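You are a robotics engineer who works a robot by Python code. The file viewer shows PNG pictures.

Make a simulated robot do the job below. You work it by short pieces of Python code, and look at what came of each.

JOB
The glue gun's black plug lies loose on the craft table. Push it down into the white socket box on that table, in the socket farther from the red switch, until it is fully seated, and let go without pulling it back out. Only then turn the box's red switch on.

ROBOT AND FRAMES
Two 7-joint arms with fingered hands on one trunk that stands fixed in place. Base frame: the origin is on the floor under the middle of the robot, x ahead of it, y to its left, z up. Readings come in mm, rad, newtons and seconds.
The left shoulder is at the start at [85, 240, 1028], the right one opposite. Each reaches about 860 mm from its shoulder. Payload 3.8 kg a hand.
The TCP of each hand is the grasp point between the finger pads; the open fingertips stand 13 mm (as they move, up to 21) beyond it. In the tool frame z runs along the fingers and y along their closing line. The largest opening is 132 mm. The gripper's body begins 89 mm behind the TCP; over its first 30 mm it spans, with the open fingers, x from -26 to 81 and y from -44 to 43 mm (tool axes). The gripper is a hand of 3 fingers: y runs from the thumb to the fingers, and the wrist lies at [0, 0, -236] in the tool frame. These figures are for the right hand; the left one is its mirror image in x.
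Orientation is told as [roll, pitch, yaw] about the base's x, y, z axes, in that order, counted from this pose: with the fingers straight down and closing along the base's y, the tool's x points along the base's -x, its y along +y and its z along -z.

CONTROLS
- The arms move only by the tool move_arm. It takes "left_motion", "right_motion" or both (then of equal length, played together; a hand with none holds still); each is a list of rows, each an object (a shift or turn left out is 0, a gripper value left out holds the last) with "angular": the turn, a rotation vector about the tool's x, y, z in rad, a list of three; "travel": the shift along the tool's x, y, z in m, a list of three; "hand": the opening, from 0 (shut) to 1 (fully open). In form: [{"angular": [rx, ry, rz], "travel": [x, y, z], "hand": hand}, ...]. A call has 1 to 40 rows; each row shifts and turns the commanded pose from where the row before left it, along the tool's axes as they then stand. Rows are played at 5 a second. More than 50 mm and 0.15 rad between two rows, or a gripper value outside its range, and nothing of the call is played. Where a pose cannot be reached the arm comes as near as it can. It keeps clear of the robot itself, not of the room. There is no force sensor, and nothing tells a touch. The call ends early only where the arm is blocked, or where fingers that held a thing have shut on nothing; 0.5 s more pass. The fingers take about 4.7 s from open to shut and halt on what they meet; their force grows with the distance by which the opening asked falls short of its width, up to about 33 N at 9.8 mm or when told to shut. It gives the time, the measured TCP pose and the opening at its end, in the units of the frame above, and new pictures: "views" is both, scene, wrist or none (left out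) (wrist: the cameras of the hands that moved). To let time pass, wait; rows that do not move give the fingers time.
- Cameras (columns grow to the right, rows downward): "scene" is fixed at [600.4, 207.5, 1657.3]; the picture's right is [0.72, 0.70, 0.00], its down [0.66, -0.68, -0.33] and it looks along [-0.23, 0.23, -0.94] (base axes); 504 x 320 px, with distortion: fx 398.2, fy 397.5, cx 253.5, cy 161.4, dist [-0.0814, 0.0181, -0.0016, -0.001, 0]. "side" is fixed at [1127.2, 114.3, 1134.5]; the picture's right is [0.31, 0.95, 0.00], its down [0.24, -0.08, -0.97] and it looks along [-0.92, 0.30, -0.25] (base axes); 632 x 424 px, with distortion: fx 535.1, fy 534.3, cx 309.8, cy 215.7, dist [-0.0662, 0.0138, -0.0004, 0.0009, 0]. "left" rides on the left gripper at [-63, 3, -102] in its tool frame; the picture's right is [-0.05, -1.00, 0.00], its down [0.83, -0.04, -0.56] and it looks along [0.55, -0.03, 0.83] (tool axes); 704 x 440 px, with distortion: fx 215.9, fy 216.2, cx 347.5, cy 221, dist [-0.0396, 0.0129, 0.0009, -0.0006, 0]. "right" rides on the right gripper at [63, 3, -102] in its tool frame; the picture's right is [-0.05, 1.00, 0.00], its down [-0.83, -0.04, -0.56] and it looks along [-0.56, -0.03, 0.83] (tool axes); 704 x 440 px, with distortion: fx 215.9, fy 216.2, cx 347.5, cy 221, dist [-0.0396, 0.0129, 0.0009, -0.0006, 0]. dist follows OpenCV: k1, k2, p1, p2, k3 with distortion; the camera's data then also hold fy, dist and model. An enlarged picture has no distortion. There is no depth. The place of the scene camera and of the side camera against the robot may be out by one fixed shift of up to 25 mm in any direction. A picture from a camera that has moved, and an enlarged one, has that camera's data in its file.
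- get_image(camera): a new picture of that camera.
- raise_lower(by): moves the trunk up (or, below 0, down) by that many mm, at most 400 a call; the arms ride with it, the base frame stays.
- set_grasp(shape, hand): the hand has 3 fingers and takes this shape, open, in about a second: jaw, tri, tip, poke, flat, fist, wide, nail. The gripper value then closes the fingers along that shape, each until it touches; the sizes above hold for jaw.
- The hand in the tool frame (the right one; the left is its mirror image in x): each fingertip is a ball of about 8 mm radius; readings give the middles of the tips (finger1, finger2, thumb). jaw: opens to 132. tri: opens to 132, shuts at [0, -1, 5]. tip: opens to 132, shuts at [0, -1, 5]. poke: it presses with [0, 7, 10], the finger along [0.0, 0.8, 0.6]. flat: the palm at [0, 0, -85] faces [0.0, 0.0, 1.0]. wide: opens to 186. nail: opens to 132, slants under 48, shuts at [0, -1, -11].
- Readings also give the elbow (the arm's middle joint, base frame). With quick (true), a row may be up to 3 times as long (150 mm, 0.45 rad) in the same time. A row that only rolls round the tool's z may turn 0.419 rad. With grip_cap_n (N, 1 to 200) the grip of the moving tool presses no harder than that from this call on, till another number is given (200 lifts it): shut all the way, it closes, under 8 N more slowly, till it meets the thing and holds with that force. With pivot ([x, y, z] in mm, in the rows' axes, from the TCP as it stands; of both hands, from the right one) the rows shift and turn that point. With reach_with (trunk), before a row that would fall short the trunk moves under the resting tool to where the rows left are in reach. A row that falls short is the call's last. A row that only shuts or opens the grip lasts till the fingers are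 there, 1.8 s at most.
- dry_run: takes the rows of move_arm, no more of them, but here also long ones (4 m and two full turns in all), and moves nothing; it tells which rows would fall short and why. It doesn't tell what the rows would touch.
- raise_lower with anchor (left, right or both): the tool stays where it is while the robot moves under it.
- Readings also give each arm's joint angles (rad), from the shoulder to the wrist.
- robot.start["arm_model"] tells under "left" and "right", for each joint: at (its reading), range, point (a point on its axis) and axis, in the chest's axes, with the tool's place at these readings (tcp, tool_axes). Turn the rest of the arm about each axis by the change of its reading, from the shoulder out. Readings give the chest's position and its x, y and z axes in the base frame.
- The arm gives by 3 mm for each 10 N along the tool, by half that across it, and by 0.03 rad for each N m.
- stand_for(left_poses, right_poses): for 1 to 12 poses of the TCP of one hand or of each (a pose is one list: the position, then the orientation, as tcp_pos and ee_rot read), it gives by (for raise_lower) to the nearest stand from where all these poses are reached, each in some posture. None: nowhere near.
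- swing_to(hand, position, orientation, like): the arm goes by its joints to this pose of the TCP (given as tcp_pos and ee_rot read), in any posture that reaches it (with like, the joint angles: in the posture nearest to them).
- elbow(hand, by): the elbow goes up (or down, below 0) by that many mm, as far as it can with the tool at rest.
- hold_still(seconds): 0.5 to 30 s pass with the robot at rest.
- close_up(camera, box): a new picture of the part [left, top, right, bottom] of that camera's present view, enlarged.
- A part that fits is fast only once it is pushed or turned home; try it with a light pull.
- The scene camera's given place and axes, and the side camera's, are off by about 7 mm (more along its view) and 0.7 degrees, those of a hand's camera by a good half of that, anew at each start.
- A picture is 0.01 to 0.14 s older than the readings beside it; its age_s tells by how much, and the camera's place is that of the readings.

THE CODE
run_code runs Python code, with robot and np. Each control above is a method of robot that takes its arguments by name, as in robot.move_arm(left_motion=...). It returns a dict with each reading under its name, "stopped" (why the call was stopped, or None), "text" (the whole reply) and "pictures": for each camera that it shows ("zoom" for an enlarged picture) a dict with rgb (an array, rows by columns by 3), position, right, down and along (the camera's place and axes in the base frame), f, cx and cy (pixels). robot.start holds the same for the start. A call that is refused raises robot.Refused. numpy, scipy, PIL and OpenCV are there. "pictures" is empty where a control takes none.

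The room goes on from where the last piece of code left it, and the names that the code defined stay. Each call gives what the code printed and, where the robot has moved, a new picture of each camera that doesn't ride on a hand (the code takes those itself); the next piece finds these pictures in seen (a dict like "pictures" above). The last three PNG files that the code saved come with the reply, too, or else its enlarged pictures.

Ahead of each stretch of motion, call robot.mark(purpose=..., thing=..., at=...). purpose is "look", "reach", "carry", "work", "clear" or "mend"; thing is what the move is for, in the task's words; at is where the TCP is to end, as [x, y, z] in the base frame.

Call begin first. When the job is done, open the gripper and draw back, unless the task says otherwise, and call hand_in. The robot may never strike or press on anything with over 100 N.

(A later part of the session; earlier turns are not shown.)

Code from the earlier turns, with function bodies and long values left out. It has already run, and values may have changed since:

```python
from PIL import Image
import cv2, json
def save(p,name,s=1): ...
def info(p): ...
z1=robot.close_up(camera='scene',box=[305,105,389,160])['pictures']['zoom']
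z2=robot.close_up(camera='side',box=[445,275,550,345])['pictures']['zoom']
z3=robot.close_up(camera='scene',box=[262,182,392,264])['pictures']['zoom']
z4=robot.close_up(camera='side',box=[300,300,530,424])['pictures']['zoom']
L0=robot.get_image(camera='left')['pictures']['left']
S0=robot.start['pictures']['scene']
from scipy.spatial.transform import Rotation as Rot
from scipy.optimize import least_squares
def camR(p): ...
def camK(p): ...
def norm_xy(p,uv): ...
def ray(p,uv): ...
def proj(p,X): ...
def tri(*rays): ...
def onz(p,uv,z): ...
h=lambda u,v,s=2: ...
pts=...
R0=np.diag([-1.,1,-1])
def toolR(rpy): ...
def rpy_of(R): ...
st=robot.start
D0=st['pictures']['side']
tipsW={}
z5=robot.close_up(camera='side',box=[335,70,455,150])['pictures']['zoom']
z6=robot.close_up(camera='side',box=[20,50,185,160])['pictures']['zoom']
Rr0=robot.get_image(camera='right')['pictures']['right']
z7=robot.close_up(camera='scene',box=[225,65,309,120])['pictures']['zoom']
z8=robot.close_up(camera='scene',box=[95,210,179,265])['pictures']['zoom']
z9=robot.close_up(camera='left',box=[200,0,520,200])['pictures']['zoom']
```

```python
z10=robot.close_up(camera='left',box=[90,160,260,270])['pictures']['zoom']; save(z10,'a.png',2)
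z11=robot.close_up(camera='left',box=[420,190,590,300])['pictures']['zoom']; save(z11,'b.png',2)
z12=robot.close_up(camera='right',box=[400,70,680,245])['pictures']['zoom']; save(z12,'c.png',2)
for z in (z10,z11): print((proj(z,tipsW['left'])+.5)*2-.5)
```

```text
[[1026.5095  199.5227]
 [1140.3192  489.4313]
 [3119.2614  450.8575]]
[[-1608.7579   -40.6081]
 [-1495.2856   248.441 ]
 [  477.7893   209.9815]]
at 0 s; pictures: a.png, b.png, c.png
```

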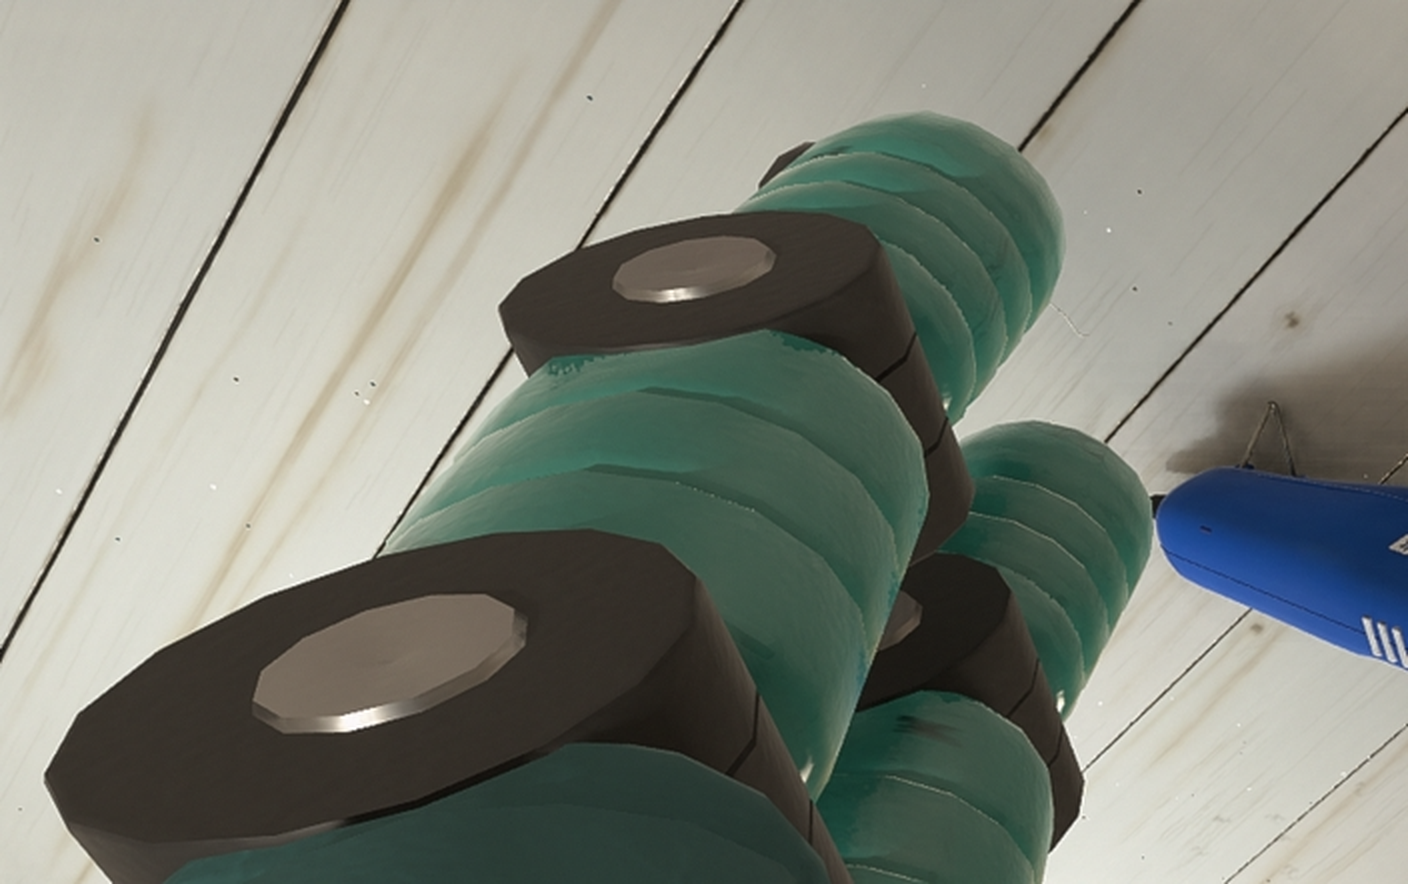

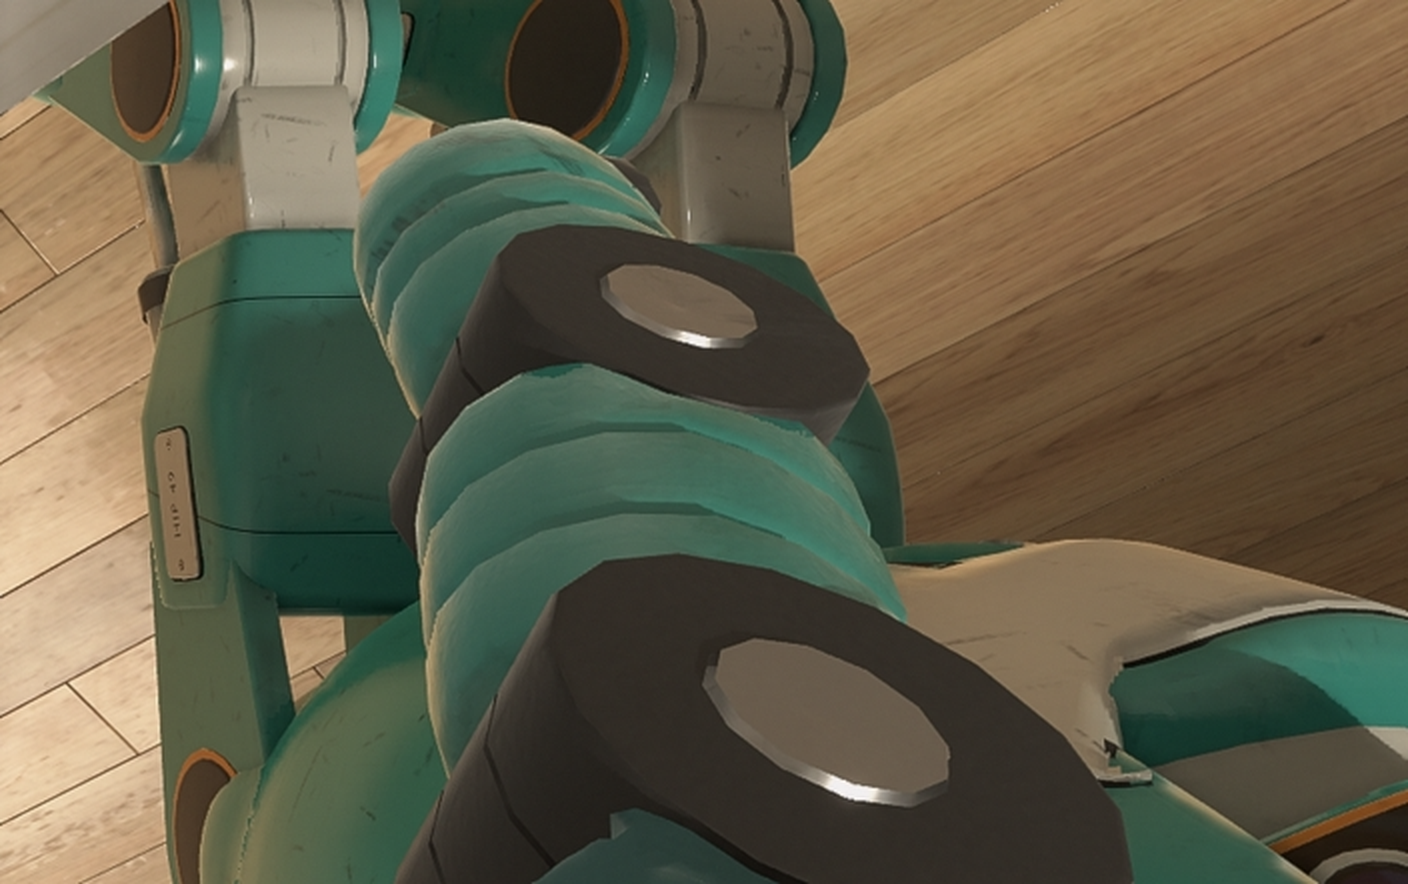

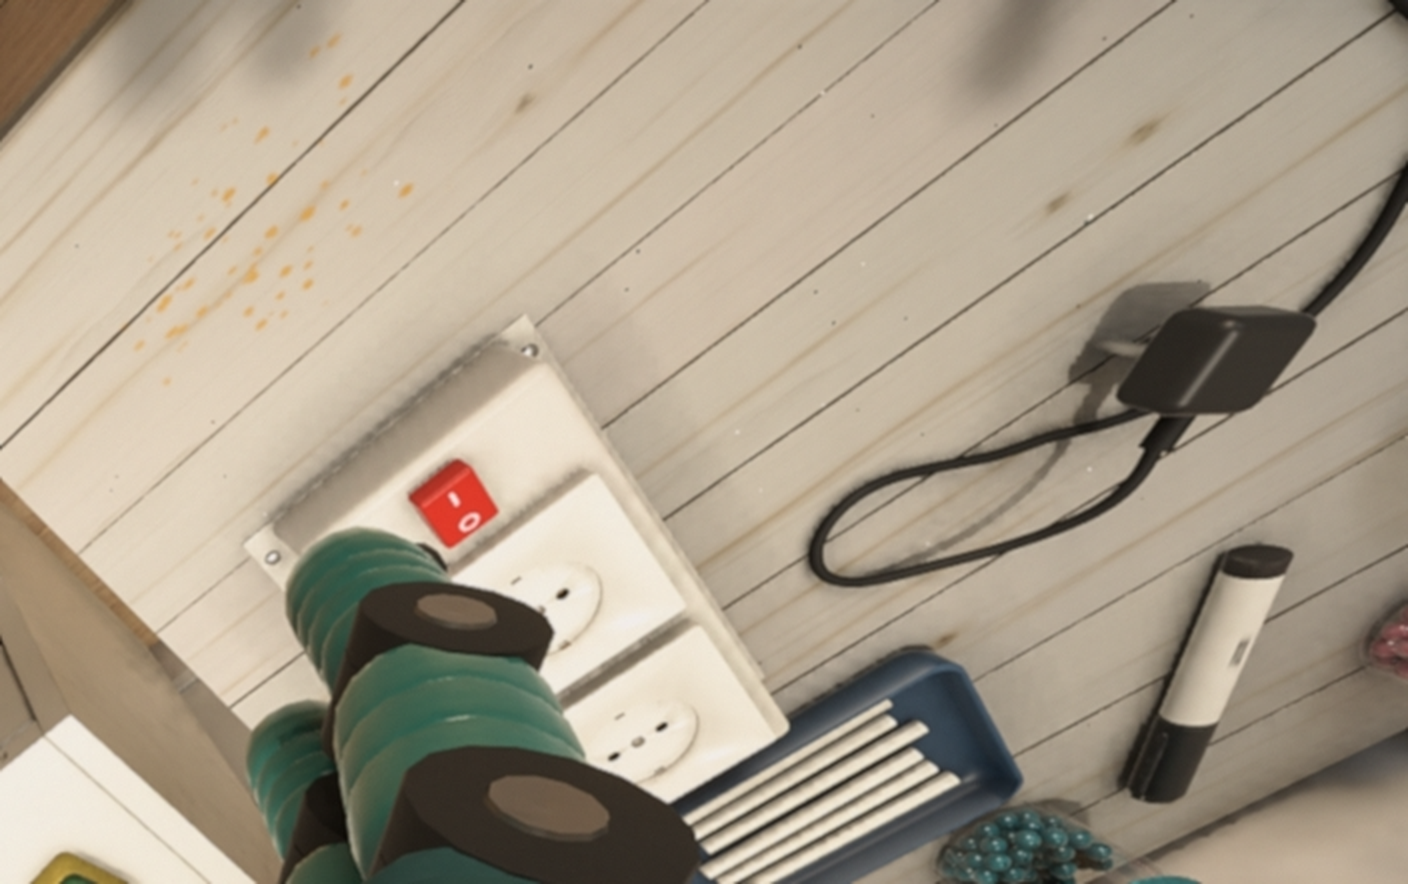

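```python
for z in (z1,z3,z7,z8,S0): z['cam']='scene'
for z in (z2,z4,z5,z6,D0): z['cam']='side'
for z in (z9,z10,z11,L0): z['cam']='left'
for z in (z12,Rr0): z['cam']='right'
OBS=[] # (name, pic, uv, sigma px)
def ob(n,p,uv,s=1.): OBS.append((n,p,np.array(uv,float),s))
for k,(a,b) in pts.items(): ob(k,z3,a,.8); ob(k,z4,b,.8)
ob('knot1',z1,(43,126),1.5);ob('knot1',z4,h(795,148),1);ob('knot1',z9,h(408,456),1);ob('knot1',z12,h(1146,130),1.5)
ob('knot2',z1,(55,186),1.5);ob('knot2',z4,h(785,186),1);ob('knot2',z9,h(449,388),1);ob('knot2',z12,h(1058,204),1.5)
ob('w1',z1,(88,171),.7);ob('w1',z4,h(838,185),.7);ob('w1',z9,h(406,370),.5);ob('w1',z12,h(1090,217),.5)
ob('w2',z1,(386,223),.7);ob('w2',z2,(486,374),.7);ob('w2',z12,h(1089,469),.5)
ob('b1',z1,(168,194),.7);ob('b1',z2,(175,288),.7);ob('b1',z9,h(352,256),.5)
ob('w3',z9,h(617,342),.5);ob('w3',z12,h(863,264),.5);ob('w3',z4,h(632,239),.7)
ob('w4',z9,h(723,525),.5);ob('w4',z12,h(822,93),.5);ob('w4',z4,h(411,178),.7)
ob('w5',z9,h(1099,486),.5);ob('w5',z12,h(396,183),.5)
ob('b2',z9,h(1329,209),.5);ob('b2',z12,h(213,422),.5)
ob('screw3',z9,h(961,269),1);ob('screw3',z12,h(530,350),1)
ob('screw1',z12,h(273,557),1)
ob('sw_I',z9,h(1182,71),.7);ob('sw_I',z12,h(454,499),.7);ob('sw_O',z9,h(1151,16),.7);ob('sw_O',z12,h(469,522),.7)
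ob('near_h1',z12,h(563,594),.6);ob('far_h1',z12,h(661,727),.6);ob('far_h2',z12,h(613,757),.6);ob('far_s',z12,h(637,742),.7)
ob('Lt',z5,h(161,651),1.5);ob('Lf1',z5,h(1116,629),1.5);ob('Lf2',z5,h(1033,617),1.5)
ob('Rt',z6,h(152,526),1.5);ob('Rf2',z6,h(1138,520),2)
ob('Lt',z7,h(368,505),4)
ob('Lf1',z10,h(920,250),5);ob('Lf2',z10,h(1035,528),5);ob('Lt',z11,h(500,255),5)
ob('Rf1',z12,h(358,596),3);ob('Rf2',z12,h(305,753),3)
ob('Ltc1',z7,h(433,458),1);ob('Ltc1',z5,h(211,502),1);ob('Ltc1',z11,h(681,302),1.5)
ob('Ltc2',z7,h(509,287),1);ob('Ltc2',z5,h(309,272),1);ob('Ltc2',z11,h(832,715),2)
ob('Lfc1',z5,h(1135,485),1);ob('Lfc1',z10,h(692,264),1.5)
ob('Lfc2',z5,h(1081,261),1);ob('Lfc2',z10,h(385,655),2)
ob('Rfc1',z8,h(732,435),1);ob('Rfc1',z6,h(1111,386),1)
ob('Rfc2',z8,h(594,480),1);ob('Rfc2',z6,h(1022,180),1)
KNOWN={'Lf1':(tipsW['left'][0],.8),'Lf2':(tipsW['left'][1],.8),'Lt':(tipsW['left'][2],.8),'Rf1':(tipsW['right'][0],.8),'Rf2':(tipsW['right'][1],.8),'Rt':(tipsW['right'][2],.8)}
TABLE={'knot1','knot2','w1','w2','w3','w4','w5','b1','b2'}
CAMS=['scene','side','left','right']
CAL={c:np.zeros(6) for c in CAMS}; SHOT={}
def pose_c(p,cal=None,shot=None):
    cal=CAL if cal is None else cal; shot=SHOT if shot is None else shot
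    if '_R' not in p: p['_R']=camR(p)
    R=p['_R']; c=cal[p['cam']]
    pos=np.array(p['position'],float)+R@c[:3]; R=R@Rot.from_rotvec(c[3:]).as_matrix()
    if p.get('shot') in shot:
        s=shot[p['shot']]; pos=pos+s[:3]; R=Rot.from_rotvec(s[3:]).as_matrix()@R
    return pos,R
def C(p):
    pos,R=pose_c(p); q={k:v for k,v in p.items() if k!='_R'}; q.update(position=pos,right=R[:,0],down=R[:,1],along=R[:,2]); return q
PT={}
def BA(verbose=True):
    global ZT
    names=sorted({o[0] for o in OBS}); shots=sorted({o[1]['shot'] for o in OBS if 'shot' in o[1]})
    X0=[]
    for n in names:
        if n in KNOWN: X0.append(KNOWN[n][0])
        else: X0.append(tri(*[ray(C(p),uv) for m,p,uv,s in OBS if m==n])[0])
    xy=[norm_xy(p,uv)[0] for m,p,uv,s in OBS]
    x0=np.r_[np.concatenate([CAL[c] for c in CAMS]),758,np.zeros(6*len(shots)),np.ravel(X0)]
    o=25+6*len(shots); idx={n:i for i,n in enumerate(names)}
    def unpack(x): return {c:x[6*i:6*i+6] for i,c in enumerate(CAMS)},{s:x[25+6*i:31+6*i] for i,s in enumerate(shots)},x[o:].reshape(-1,3)
    def f(x):
        cal,sh,X=unpack(x); r=[]; cache={}
        for (m,p,uv,s),q in zip(OBS,xy):
            if id(p) not in cache: cache[id(p)]=pose_c(p,cal,sh)
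            pos,R=cache[id(p)]; Xc=(X[idx[m]]-pos)@R
            r+=list((Xc[:2]/Xc[2]-q)*p['f']/s)
        for n,(P,s) in KNOWN.items():
            if n in idx: r+=list((X[idx[n]]-P)/s)
        for n in TABLE:
            if n in idx: r.append((X[idx[n]][2]-x[24])/.15)
        for c in CAMS:
            a,b=(15,.012) if c in('scene','side') else (4,.007)
            r+=list(cal[c][:3]/a)+list(cal[c][3:]/b)
        for s in shots: r+=list(sh[s][:3]/.4)+list(sh[s][3:]/.0015)
        return np.array(r)
    res=least_squares(f,x0,x_scale='jac',loss='soft_l1',f_scale=2)
    cal,sh,X=unpack(res.x); CAL.update(cal); SHOT.update(sh); ZT=res.x[24]
    sd=np.sqrt(np.diag(np.linalg.inv(res.jac.T@res.jac)))
    for n in names: PT[n]=X[idx[n]]
    if verbose:
        print('cost',res.cost,'n',len(res.fun)-len(x0),'table',ZT,sd[24])
        for i,c in enumerate(CAMS): print(c,cal[c],sd[6*i:6*i+6])
        for i,(m,p,uv,s) in enumerate(OBS):
            e=res.fun[2*i:2*i+2]
            if np.abs(e).max()>2.5: print('  big',m,p['cam'],e)
        for n in names:
            if n[:3] in('far','sw_','nea'): print(n,PT[n],sd[o+3*idx[n]:o+3*idx[n]+3])
BA()
print('plugtop',*tri(ray(C(z1),(252,136)),ray(C(z2),(302,152))))
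print('pin',*tri(ray(C(z1),(217,190)),ray(C(z2),(258,297))))
```

```text
cost 93.51303857876496 n 97 table 751.2467044844201 0.9269802563399878
scene [-4.1522  3.6922  9.7055  0.0048 -0.0096  0.002 ] [2.073  2.0928 1.4939 0.0028 0.0026 0.0031]
side [ 3.0976 11.641  15.0555  0.0061 -0.0052  0.0002] [2.8506 2.19   1.5605 0.0029 0.0034 0.0015]
left [ 4.1438 -2.5796  7.1382  0.005  -0.0072 -0.0011] [0.7    0.6952 0.5995 0.0031 0.0023 0.0029]
right [ 1.7344  0.8799 -6.7671  0.0035 -0.0017 -0.0025] [0.7782 0.909  1.4449 0.003  0.0024 0.0026]
  big w2 scene [-38.6612   0.7018]
far_h1 [627.9355 481.0472 792.8061] [1.0041 1.1452 0.9925]
far_h2 [642.8682 466.0827 792.9873] [1.0086 1.1688 1.008 ]
far_s [635.3333 473.5852 792.9696] [1.0096 1.1577 1.0051]
near_h1 [561.2303 413.9037 793.0372] [0.9479 0.9357 0.9162]
near_h2 [576.1733 398.8921 792.9465] [1.0178 0.9633 0.9733]
sw_I [517.2176 354.6988 796.6296] [0.9155 0.7822 0.856 ]
sw_O [528.3143 365.6609 793.0926] [0.9207 0.8098 0.8709]
plugtop [482.1424 626.7192 792.2933] [0.41, 0.41]
pin [482.2427 616.8392 752.6025] [0.47, 0.47]
at 0 s; pictures: none, as the robot has not moved
```

```python
OBS[:]=[o for o in OBS if not(o[0]=='w2' and o[1]['cam']=='scene')]
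BA(False)
from scipy.spatial import ConvexHull
from scipy.ndimage import map_coordinates, gaussian_filter
import itertools
def fib(n):
    i=np.arange(n)+.5; ph=np.arccos(1-2*i/n); th=np.pi*(1+5**.5)*i
    return np.c_[np.cos(th)*np.sin(ph),np.sin(th)*np.sin(ph),np.cos(ph)]
SPH=fib(300); SG=np.array(list(itertools.product([-1,1],repeat=3)))
def pz(p,X):
    Xc=(np.atleast_2d(X)-p['position'])@np.stack([p['right'],p['down'],p['along']],1)
    return Xc[:,:2]/Xc[:,2:]*p['f']+[p['cx'],p['cy']]
def hull(p,c,R,hs,r):
    P=((SG*(hs-r))[:,None,:]+r*SPH[None]).reshape(-1,3)@R.T+c
    uv=pz(p,P); H=ConvexHull(uv); return uv[H.vertices],H.equations
def edges(p,c,R,hs,r,win=10,n=160,dark=110,minc=25):
    V,eq=hull(p,c,R,hs,r); V2=np.r_[V,V[:1]]; s=np.r_[0,np.cumsum(np.linalg.norm(np.diff(V2,axis=0),axis=1))]
    t=np.linspace(0,s[-1],n,endpoint=False); Q=np.c_[np.interp(t,s,V2[:,0]),np.interp(t,s,V2[:,1])]
    N=eq[np.argmax(Q@eq[:,:2].T+eq[:,2],1),:2]
    g=gaussian_filter(np.asarray(p['rgb'],float).mean(2),.7); out=[]
    k=np.arange(-win,win+.01,.25)
    for q,nn in zip(Q,N):
        L=q+k[:,None]*nn; v=map_coordinates(g,[L[:,1],L[:,0]],order=1,mode='nearest'); d=gaussian_filter(np.gradient(v),2)
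        i=np.argmax(d)
        if 8<=i<len(k)-8 and v[i-8]<dark and v[i+8]-v[i-8]>minc: out.append(L[i])
    return np.array(out)
def draw(p,name,polys=(),dots=(),s=2,crop=None):
    im=np.array(Image.fromarray(np.asarray(p['rgb']).astype(np.uint8)).resize((p['rgb'].shape[1]*s,p['rgb'].shape[0]*s),Image.LANCZOS))
    for V in polys: cv2.polylines(im,[np.round(((np.array(V)+.5)*s-.5)*16).astype(np.int32)],True,(0,255,0),1,cv2.LINE_AA,4)
    for d in dots: cv2.circle(im,tuple(int(round(((a+.5)*s-.5)*16)) for a in d),28,(255,0,0),-1,cv2.LINE_AA,4)
    if crop is not None: im=im[crop[1]*s:crop[3]*s,crop[0]*s:crop[2]*s]
    Image.fromarray(im).save(name)
z13=robot.close_up(camera='left',box=[195,0,312,74])['pictures']['zoom']; z13['cam']='left'
z14=robot.close_up(camera='right',box=[580,105,697,179])['pictures']['zoom']; z14['cam']='right'
views=[C(z) for z in (z1,z2,z13,z14)]
x=np.array([482.3,627,781,0,0,0.05,16,16,11,4.])
for win in (14,8,5):
    E=[edges(p,x[:3],Rot.from_rotvec(x[3:6]).as_matrix(),x[6:9],x[9],win) for p in views]
    def f(y):
        r=[]
        for i,(p,e) in enumerate(zip(views,E)):
            V,eq=hull(p,y[:3],Rot.from_rotvec(y[3:6]).as_matrix(),y[6:9],y[9]); r+=list(((e+y[10+2*i:12+2*i])@eq[:,:2].T+eq[:,2]).max(1))
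        return np.r_[r,y[10:]*.7]
    res=least_squares(f,np.r_[x,np.zeros(8)],loss='cauchy',f_scale=.6,x_scale='jac',diff_step=None); x=res.x[:10]; print(res.x,np.median(np.abs(res.fun)),[len(e) for e in E])
PL=x.copy()
for p,e,n in zip(views,E,'abc'):
    draw(p,n+'.png',[hull(p,x[:3],Rot.from_rotvec(x[3:6]).as_matrix(),x[6:9],x[9])[0]],e)
print(ZT)
for uv in [(258,297),(320,288)]: print(onz(C(z2),uv,ZT+2.2))
```

```text
[483.5758 626.6959 782.0752  -0.0087   0.0245  -0.0215  17.7741  16.7253  11.9007   5.8973   0.2452   0.665    1.6691   0.6887  -0.023    5.2487  -0.3588
   0.0525] 0.22854983937497408 [133, 150, 93, 136]
[483.5503 626.6127 781.679   -0.0079   0.0247  -0.0224  17.8212  16.8172  11.9462   6.0923  -0.1233   1.105    1.2117   2.1182   0.0388   0.4604  -2.0062
  -0.3601] 0.21331966275936054 [130, 147, 109, 136]
[483.5553 626.5965 781.7227  -0.0055   0.0269  -0.021   17.8333  16.8321  11.9418   6.1457  -0.1438   1.0943   1.1664   1.9403   0.02     0.2231  -1.8742
  -0.339 ] 0.19621562738096543 [121, 141, 90, 130]
751.5069313681101
[483.9717 615.8638 753.7069]
[484.5145 634.7244 753.7069]
at 0 s; pictures: a.png, b.png, c.png
```

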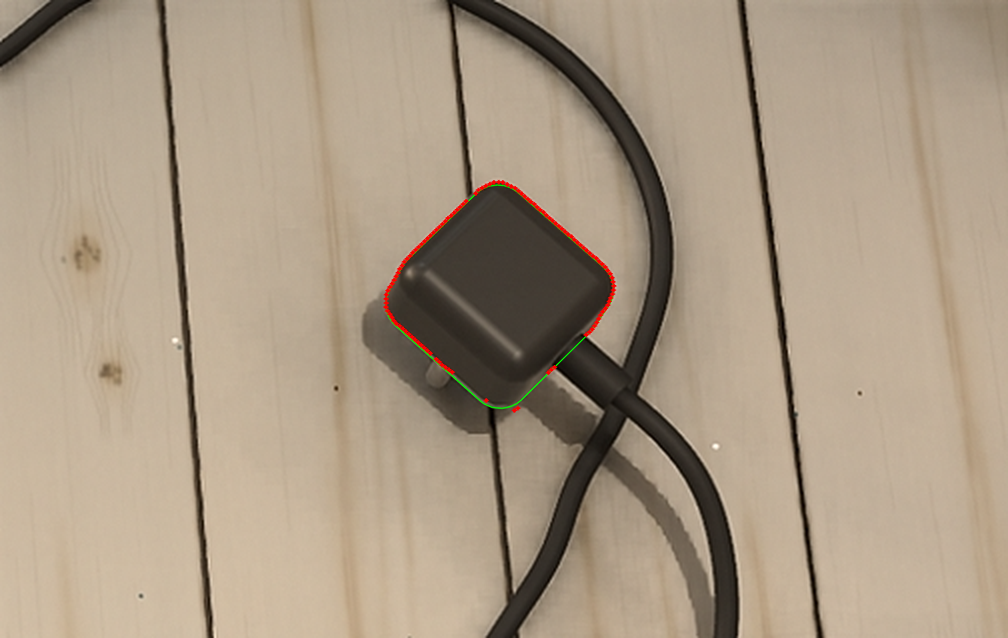

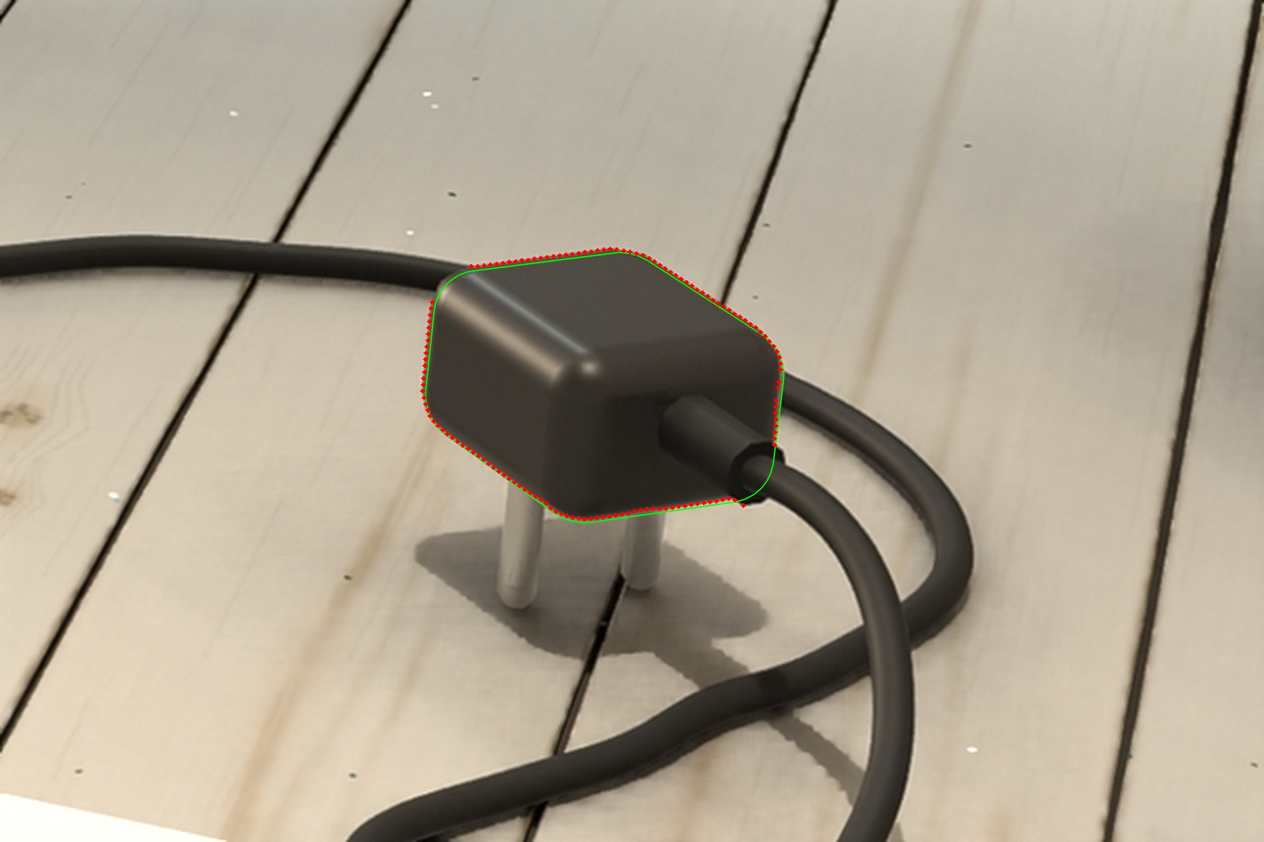

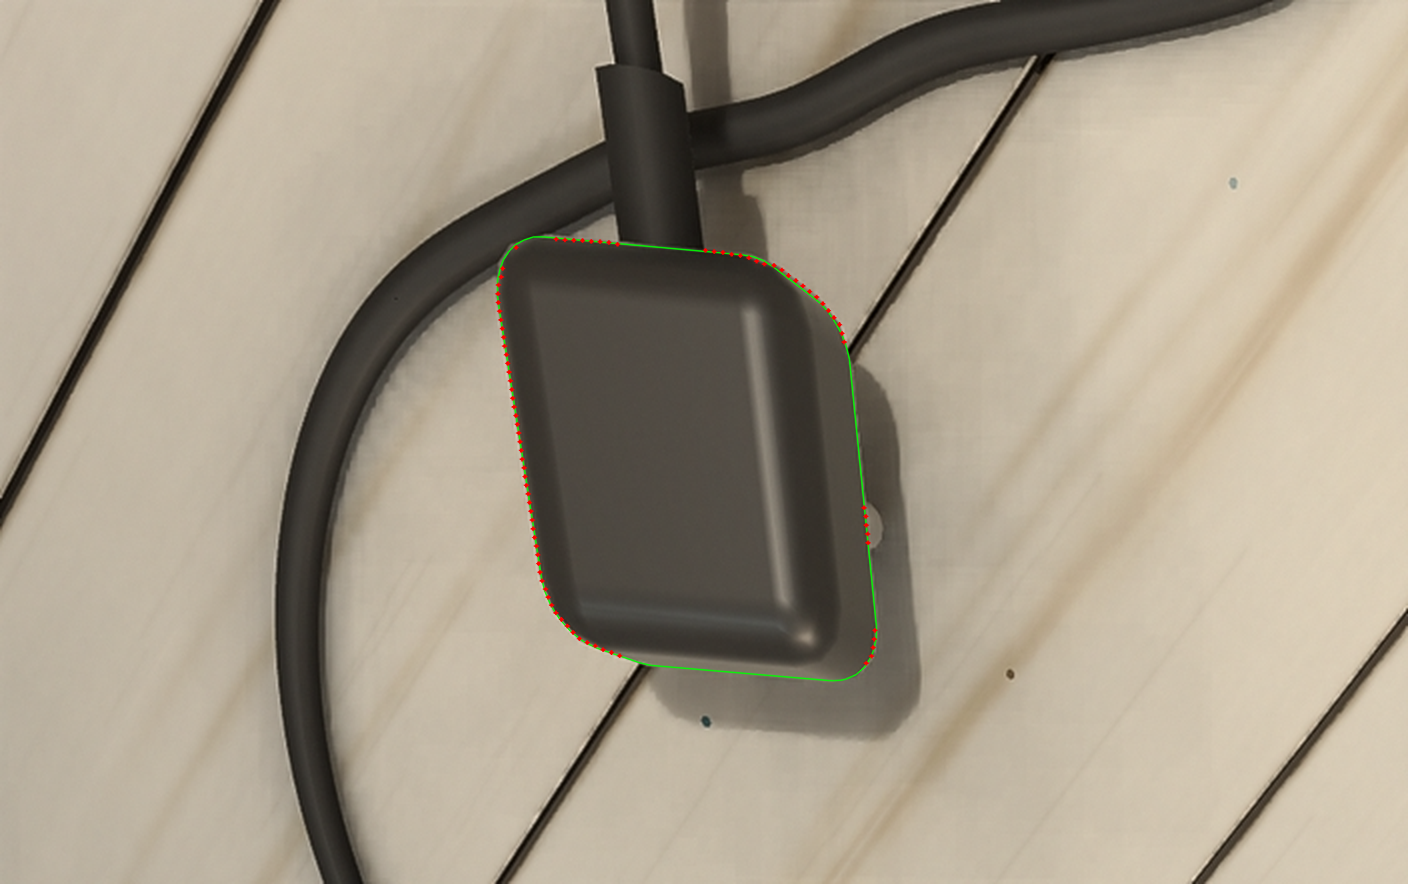

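```python
cmd={'p':np.array(st['left_tcp_pos'],float),'R':toolR([0,0,0])}
def rows_for(poses,hands=None,start=None):
    p,R=(cmd['p'],cmd['R']) if start is None else start; rows=[]
    for i,(q,Q) in enumerate(poses):
        r={'travel':list(map(float,R.T@(np.array(q)-p)/1000)),'angular':list(map(float,Rot.from_matrix(R.T@Q).as_rotvec()))}
        if hands is not None and hands[i] is not None: r['hand']=float(hands[i])
        rows.append(r); p,R=np.array(q,float),Q
    return rows
for lean in (0.1,0.15,0.2):
    G=toolR([0,-lean+.026,-.021]); I=toolR([0,-lean,.785])
    poses=[([476,626.6,840],G),([483,626.6,790],G),([483,626.6,860],G),([635,473.6,870],I),([635,473.6,805],I)]
    print(lean,robot.dry_run(left_motion=rows_for(poses))['text'])
am=st['arm_model']['left']; CA=np.array(st['chest axes']).T; CP=np.array(st['chest position'])
def fk(q):
    R=np.eye(3); t=np.zeros(3)
    for a,pt,q0,qq in zip(am['axis'],am['point'],am['at'],q):
        Ri=Rot.from_rotvec(np.array(a)/np.linalg.norm(a)*(qq-q0)).as_matrix(); ti=np.array(pt)-Ri@pt
        t=R@ti+t; R=R@Ri
    return CP+CA@(R@am['tcp']+t), CA@R@np.array(am['tool_axes']).T
def ik(p,R,q0):
    rg=np.array(am['range'])
    f=lambda q:np.r_[fk(q)[0]-p,300*Rot.from_matrix(R.T@fk(q)[1]).as_rotvec(),.5*(q-q0)]
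    r=least_squares(f,q0,bounds=(rg[:,0],rg[:,1])); return r.x,np.linalg.norm(r.fun[:6])
print(fk(am['at'])[0])
for lean in (0,.1,.15,.2,.25):
    q,e=ik(np.array([483,626.6,790]),toolR([0,-lean,0]),np.array(am['at'])); q2,e2=ik(np.array([635,473.6,815]),toolR([0,-lean,.785]),q); print(lean,q,round(e,2),q2,round(e2,2))
z15=robot.close_up(camera='side',box=[415,330,520,400])['pictures']['zoom']; z15['cam']='side'; save(z15,'a.png',2)
z16=robot.close_up(camera='scene',box=[314,192,398,246])['pictures']['zoom']; z16['cam']='scene'; save(z16,'b.png',3)
z17=robot.close_up(camera='side',box=[295,305,400,375])['pictures']['zoom']; z17['cam']='side'; save(z17,'c.png',2)
```

```text
0.1 every row is in reach
left fingertips at the last pose, as now bent (base frame): [[592.0, 536.0, 801.0], [575.0, 519.0, 799.0], [689.0, 422.0, 801.0]]
0.15 every row is in reach
left fingertips at the last pose, as now bent (base frame): [[592.0, 536.0, 802.0], [575.0, 519.0, 798.0], [689.0, 422.0, 801.0]]
0.2 every row is in reach
left fingertips at the last pose, as now bent (base frame): [[592.0, 536.0, 802.0], [575.0, 519.0, 798.0], [689.0, 422.0, 801.0]]
[ 380.2685  496.6199 1051.343 ]
0 [ 1.0804  1.662  -0.6613  1.1373 -1.44    1.4774 -1.7565] 0.0 [ 1.6653  1.1741 -0.8296  0.8283 -1.7829  1.6932 -0.7782] 0.0
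0.1 [ 0.9223  1.7522 -0.6048  1.24   -1.3343  1.304  -1.7443] 0.0 [ 1.5954  1.238  -0.8065  1.0213 -1.8182  1.6359 -0.6667] 0.0
0.15 [ 0.8444  1.8021 -0.5913  1.2865 -1.2699  1.2034 -1.7486] 0.0 [ 1.5691  1.2661 -0.8061  1.1027 -1.8381  1.605  -0.616 ] 0.0
0.2 [ 0.777   1.8558 -0.5977  1.3306 -1.1952  1.0937 -1.7625] 0.0 [ 1.5502  1.2941 -0.8177  1.1775 -1.8568  1.5709 -0.5659] 0.0
0.25 [ 0.7337  1.9105 -0.6327  1.3733 -1.1127  0.9791 -1.7876] 0.0 [ 1.541   1.3234 -0.8442  1.2469 -1.8735  1.5327 -0.5149] 0.0
at 0 s; pictures: scene, side, a.png, b.png, c.png
```

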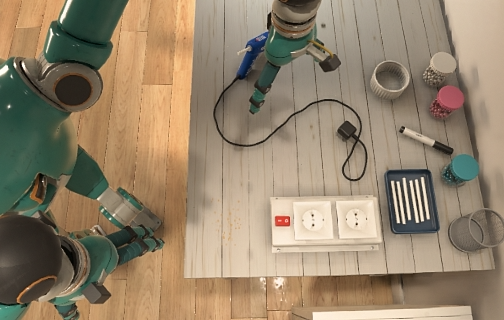

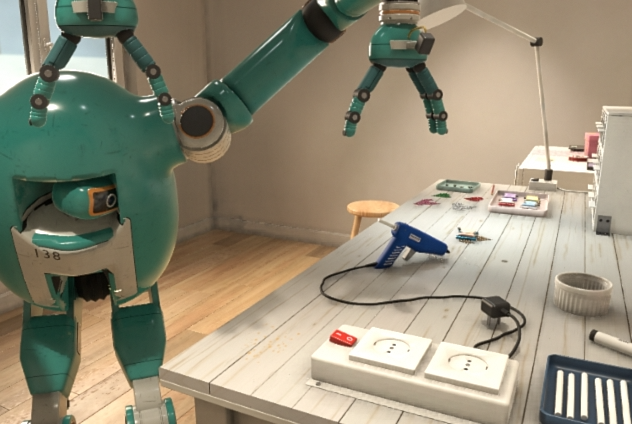

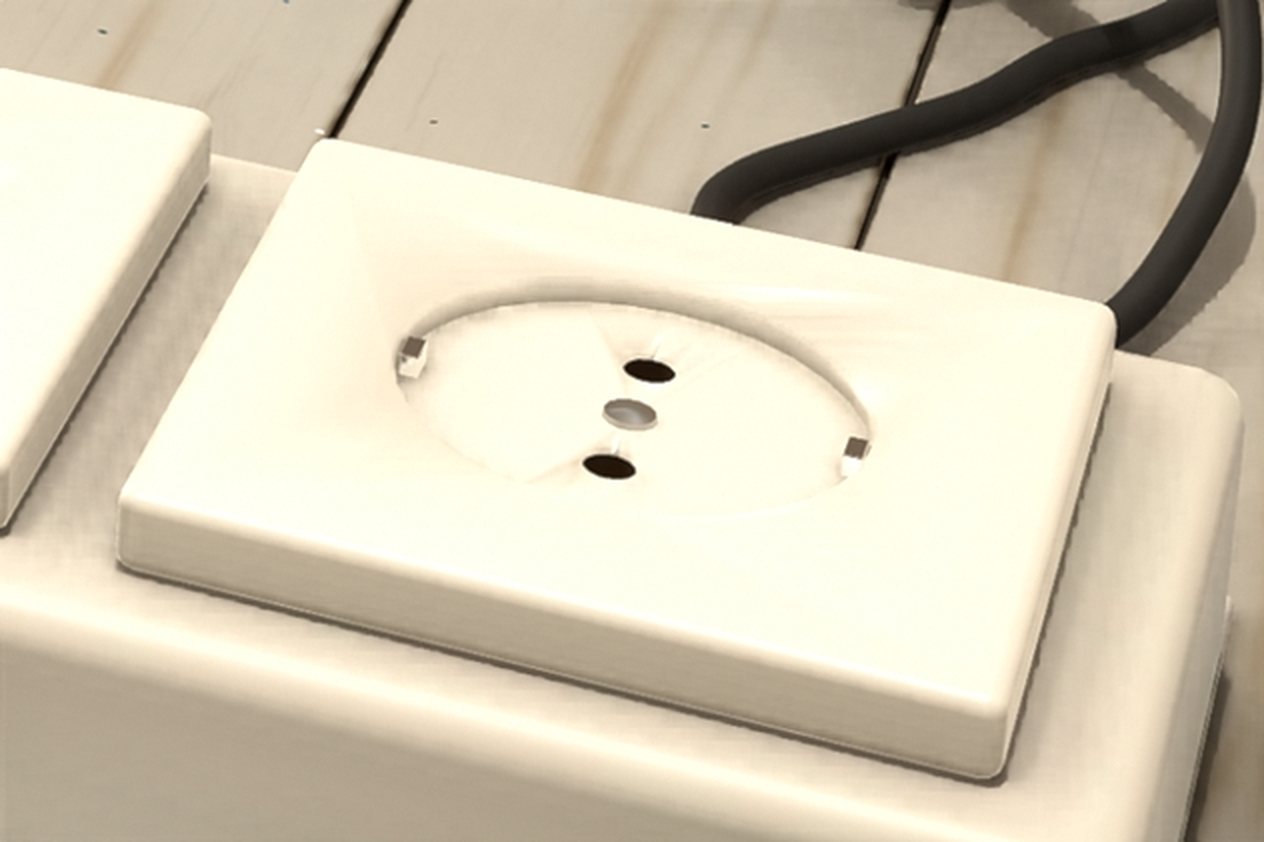

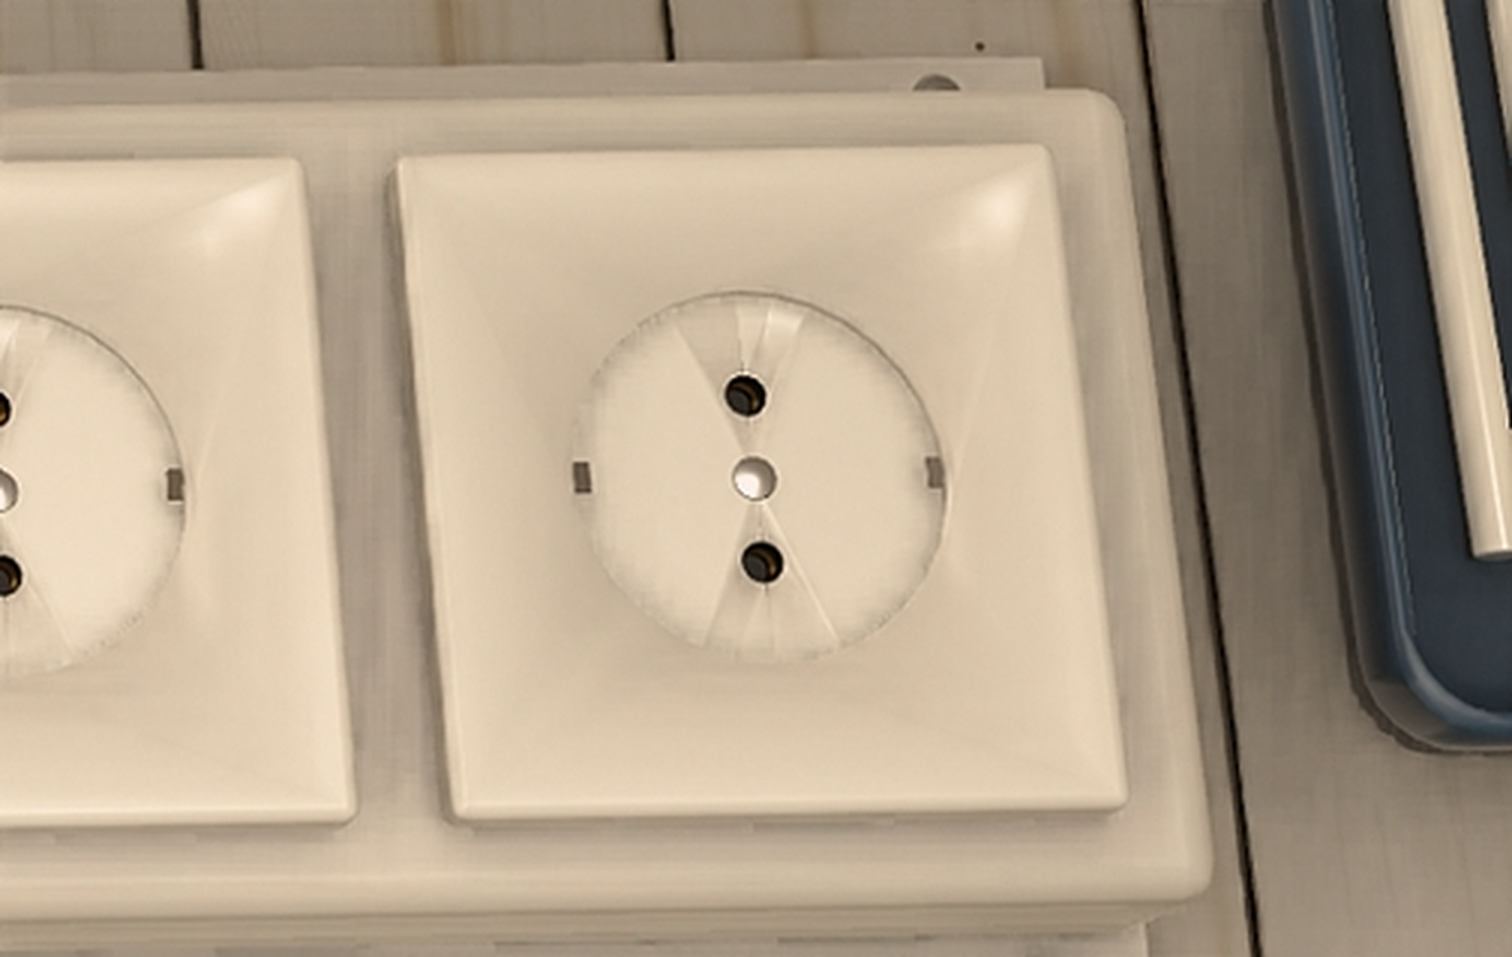

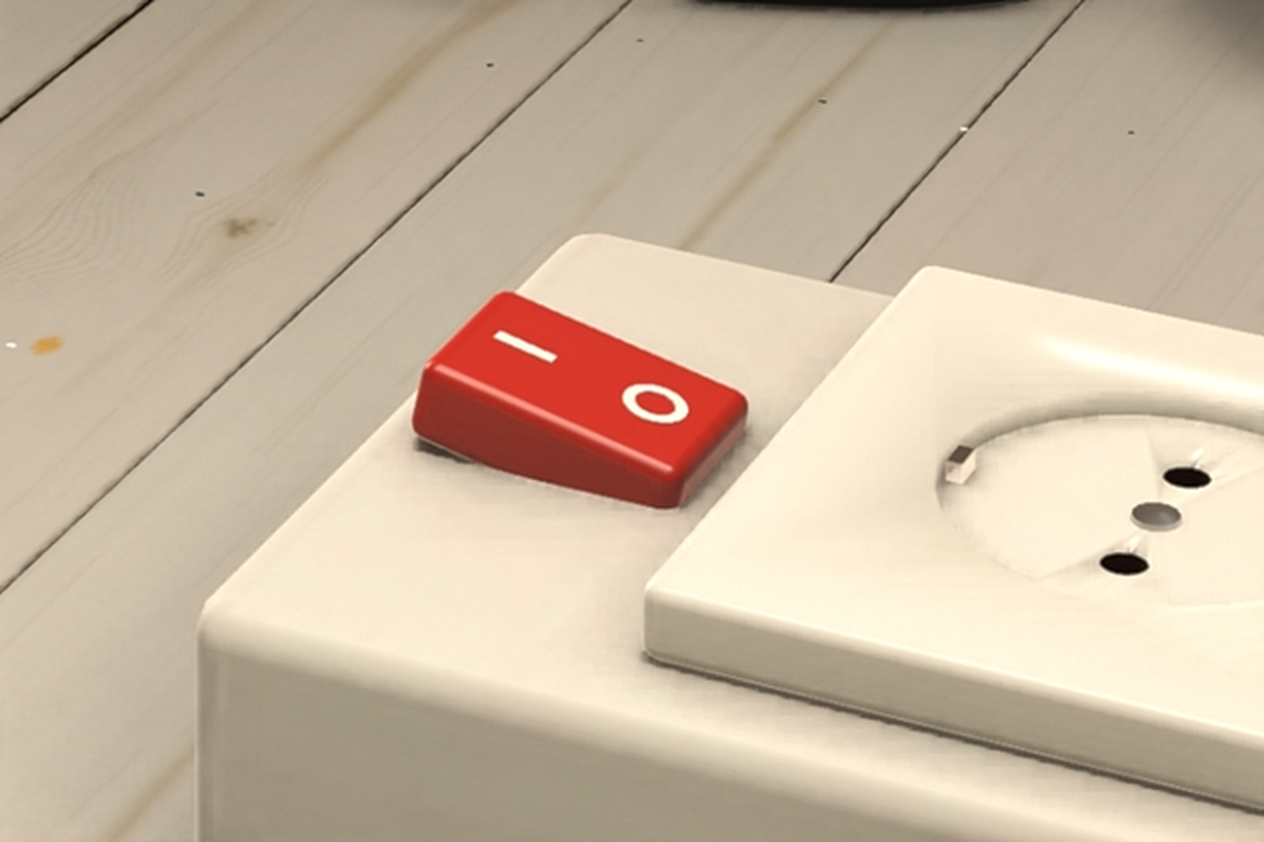

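```python
from scipy.spatial.transform import Slerp
def ease(n):
    t=np.arange(1,n+1)/n; return t*t*(3-2*t)
def bez(P,s):
    P=[np.array(p,float) for p in P]
    while len(P)>1: P=[a+(b-a)*s for a,b in zip(P[:-1],P[1:])]
    return P[0]
def path(ctrl,R1,n,r0=0.,r1=1.):
    sl=Slerp([0,1],Rot.from_matrix([cmd['R'],R1]))
    return [(bez([cmd['p']]+list(ctrl),s),sl(float(np.clip((s-r0)/(r1-r0),0,1))).as_matrix()) for s in ease(n)]
NS=[0]; last=st
def go(poses,hands=None,**kw):
    global last
    rows=rows_for(poses,hands); r=robot.move_arm(left_motion=rows,**kw)
    cmd['p'],cmd['R']=np.array(poses[-1][0],float),poses[-1][1]; last=r; NS[0]+=1
    print('stopped',r['stopped'],'| t',r['clock'],'| cmd',cmd['p'],rpy_of(cmd['R']),'| got',r['left_tcp_pos'],r['left_ee_rot'],'w',r['left_gripper_width'],r['left_fingertips'])
    return r
def zoom(cam,box):
    z=robot.close_up(camera=cam,box=[int(round(b)) for b in box])['pictures']['zoom']; z['cam']=cam
    if cam=='left': z['shot']=NS[0]
    return z
def full(cam):
    z=robot.get_image(camera=cam)['pictures'][cam]; z['cam']=cam
    if cam=='left': z['shot']=NS[0]
    return z
SZ={'scene':(504,320),'side':(632,424),'left':(704,440),'right':(704,440)}
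def zoom_at(cam,X,k=6,ref=None):
    ref=full(cam) if ref is None else ref
    u,v=proj(C(ref),X)[0]; W,H=SZ[cam]; w,hh=W/k,H/k
    u=np.clip(u,w/2,W-w/2); v=np.clip(v,hh/2,H-hh/2)
    return zoom(cam,[u-w/2,v-hh/2,u+w/2,v+hh/2])
G=toolR([0,-.15+.026,-.021])
contact=PL[:3]+Rot.from_rotvec(PL[3:6]).apply([0,0,3.3])
grasp=contact-G[:,2]*4.5
pre=grasp-G[:,2]*42
print(grasp,pre,'bowl',onz(C(S0),(392,77),800))
robot.mark(purpose='reach',thing="the glue gun's black plug",at=list(map(float,grasp)))
n=14
r=go(path([pre-G[:,2]*90,pre],G,n),hands=list(np.linspace(1,.44,n+1)[1:]))
print(r['text'])
L1=full('left'); save(L1,'a.png',2)
a1=zoom_at('left',PL[:3],3,L1); draw(a1,'b.png',[hull(C(a1),PL[:3],Rot.from_rotvec(PL[3:6]).as_matrix(),PL[6:9],PL[9])[0]])
tw=np.array(r['left_tcp_pos'])+np.array(r['left_fingertips'])@toolR(r['left_ee_rot']).T
a2=zoom_at('side',PL[:3]+[0,0,25],4); draw(a2,'c.png',[],pz(C(a2),tw))
```

```text
[483.0877 626.6254 789.4869] [477.8942 626.7344 831.1644] bowl [474.5819 807.1805 800.    ]
stopped None | t 3.3 | cmd [477.8942 626.7344 831.1644] [-0.    -0.124 -0.021] | got [478.0, 628.1, 831.7] [-0.001, -0.123, -0.02] w 55.9 [[-12.0, 35.6, 4.9], [11.8, 35.0, 5.4], [0.5, -37.0, 3.5]]
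clock: 3.3
left_tcp_pos: [478.0, 628.1, 831.7]
left_ee_rot: [-0.001, -0.123, -0.02]
left_gripper_width: 55.9
left_shape: jaw
left_fingertips: [[-12.0, 35.6, 4.9], [11.8, 35.0, 5.4], [0.5, -37.0, 3.5]]
left_joint angles: [0.777, 1.813, -0.403, 1.257, -1.299, 1.353, -1.772]
left_elbow: [164.8, 547.3, 1088.1]
right_tcp_pos: [430.8, 85.8, 1083.4]
right_ee_rot: [0.0, 0.0, 0.001]
right_gripper_width: 131.7
right_shape: jaw
right_fingertips: [[12.1, 73.4, 4.8], [-12.3, 74.5, 5.0], [0.0, -75.1, 3.7]]
right_joint angles: [2.477, 0.452, -0.99, 1.271, 1.868, -2.011, -0.068]
right_elbow: [385.1, -176.0, 1185.2]
left joints allow a turn about the tool's z of: [1.222, -4.712]
trunk travel left (down, up): [-340.0, 142.0]
chest position: [48.1, -0.2, 1039.0]
chest axes: [[0.8672, 0.0001, -0.498], [0.0, 1.0, 0.0001], [0.498, 0.0, 0.8672]]
at 3 s; pictures: scene, side, a.png, b.png, c.png
```

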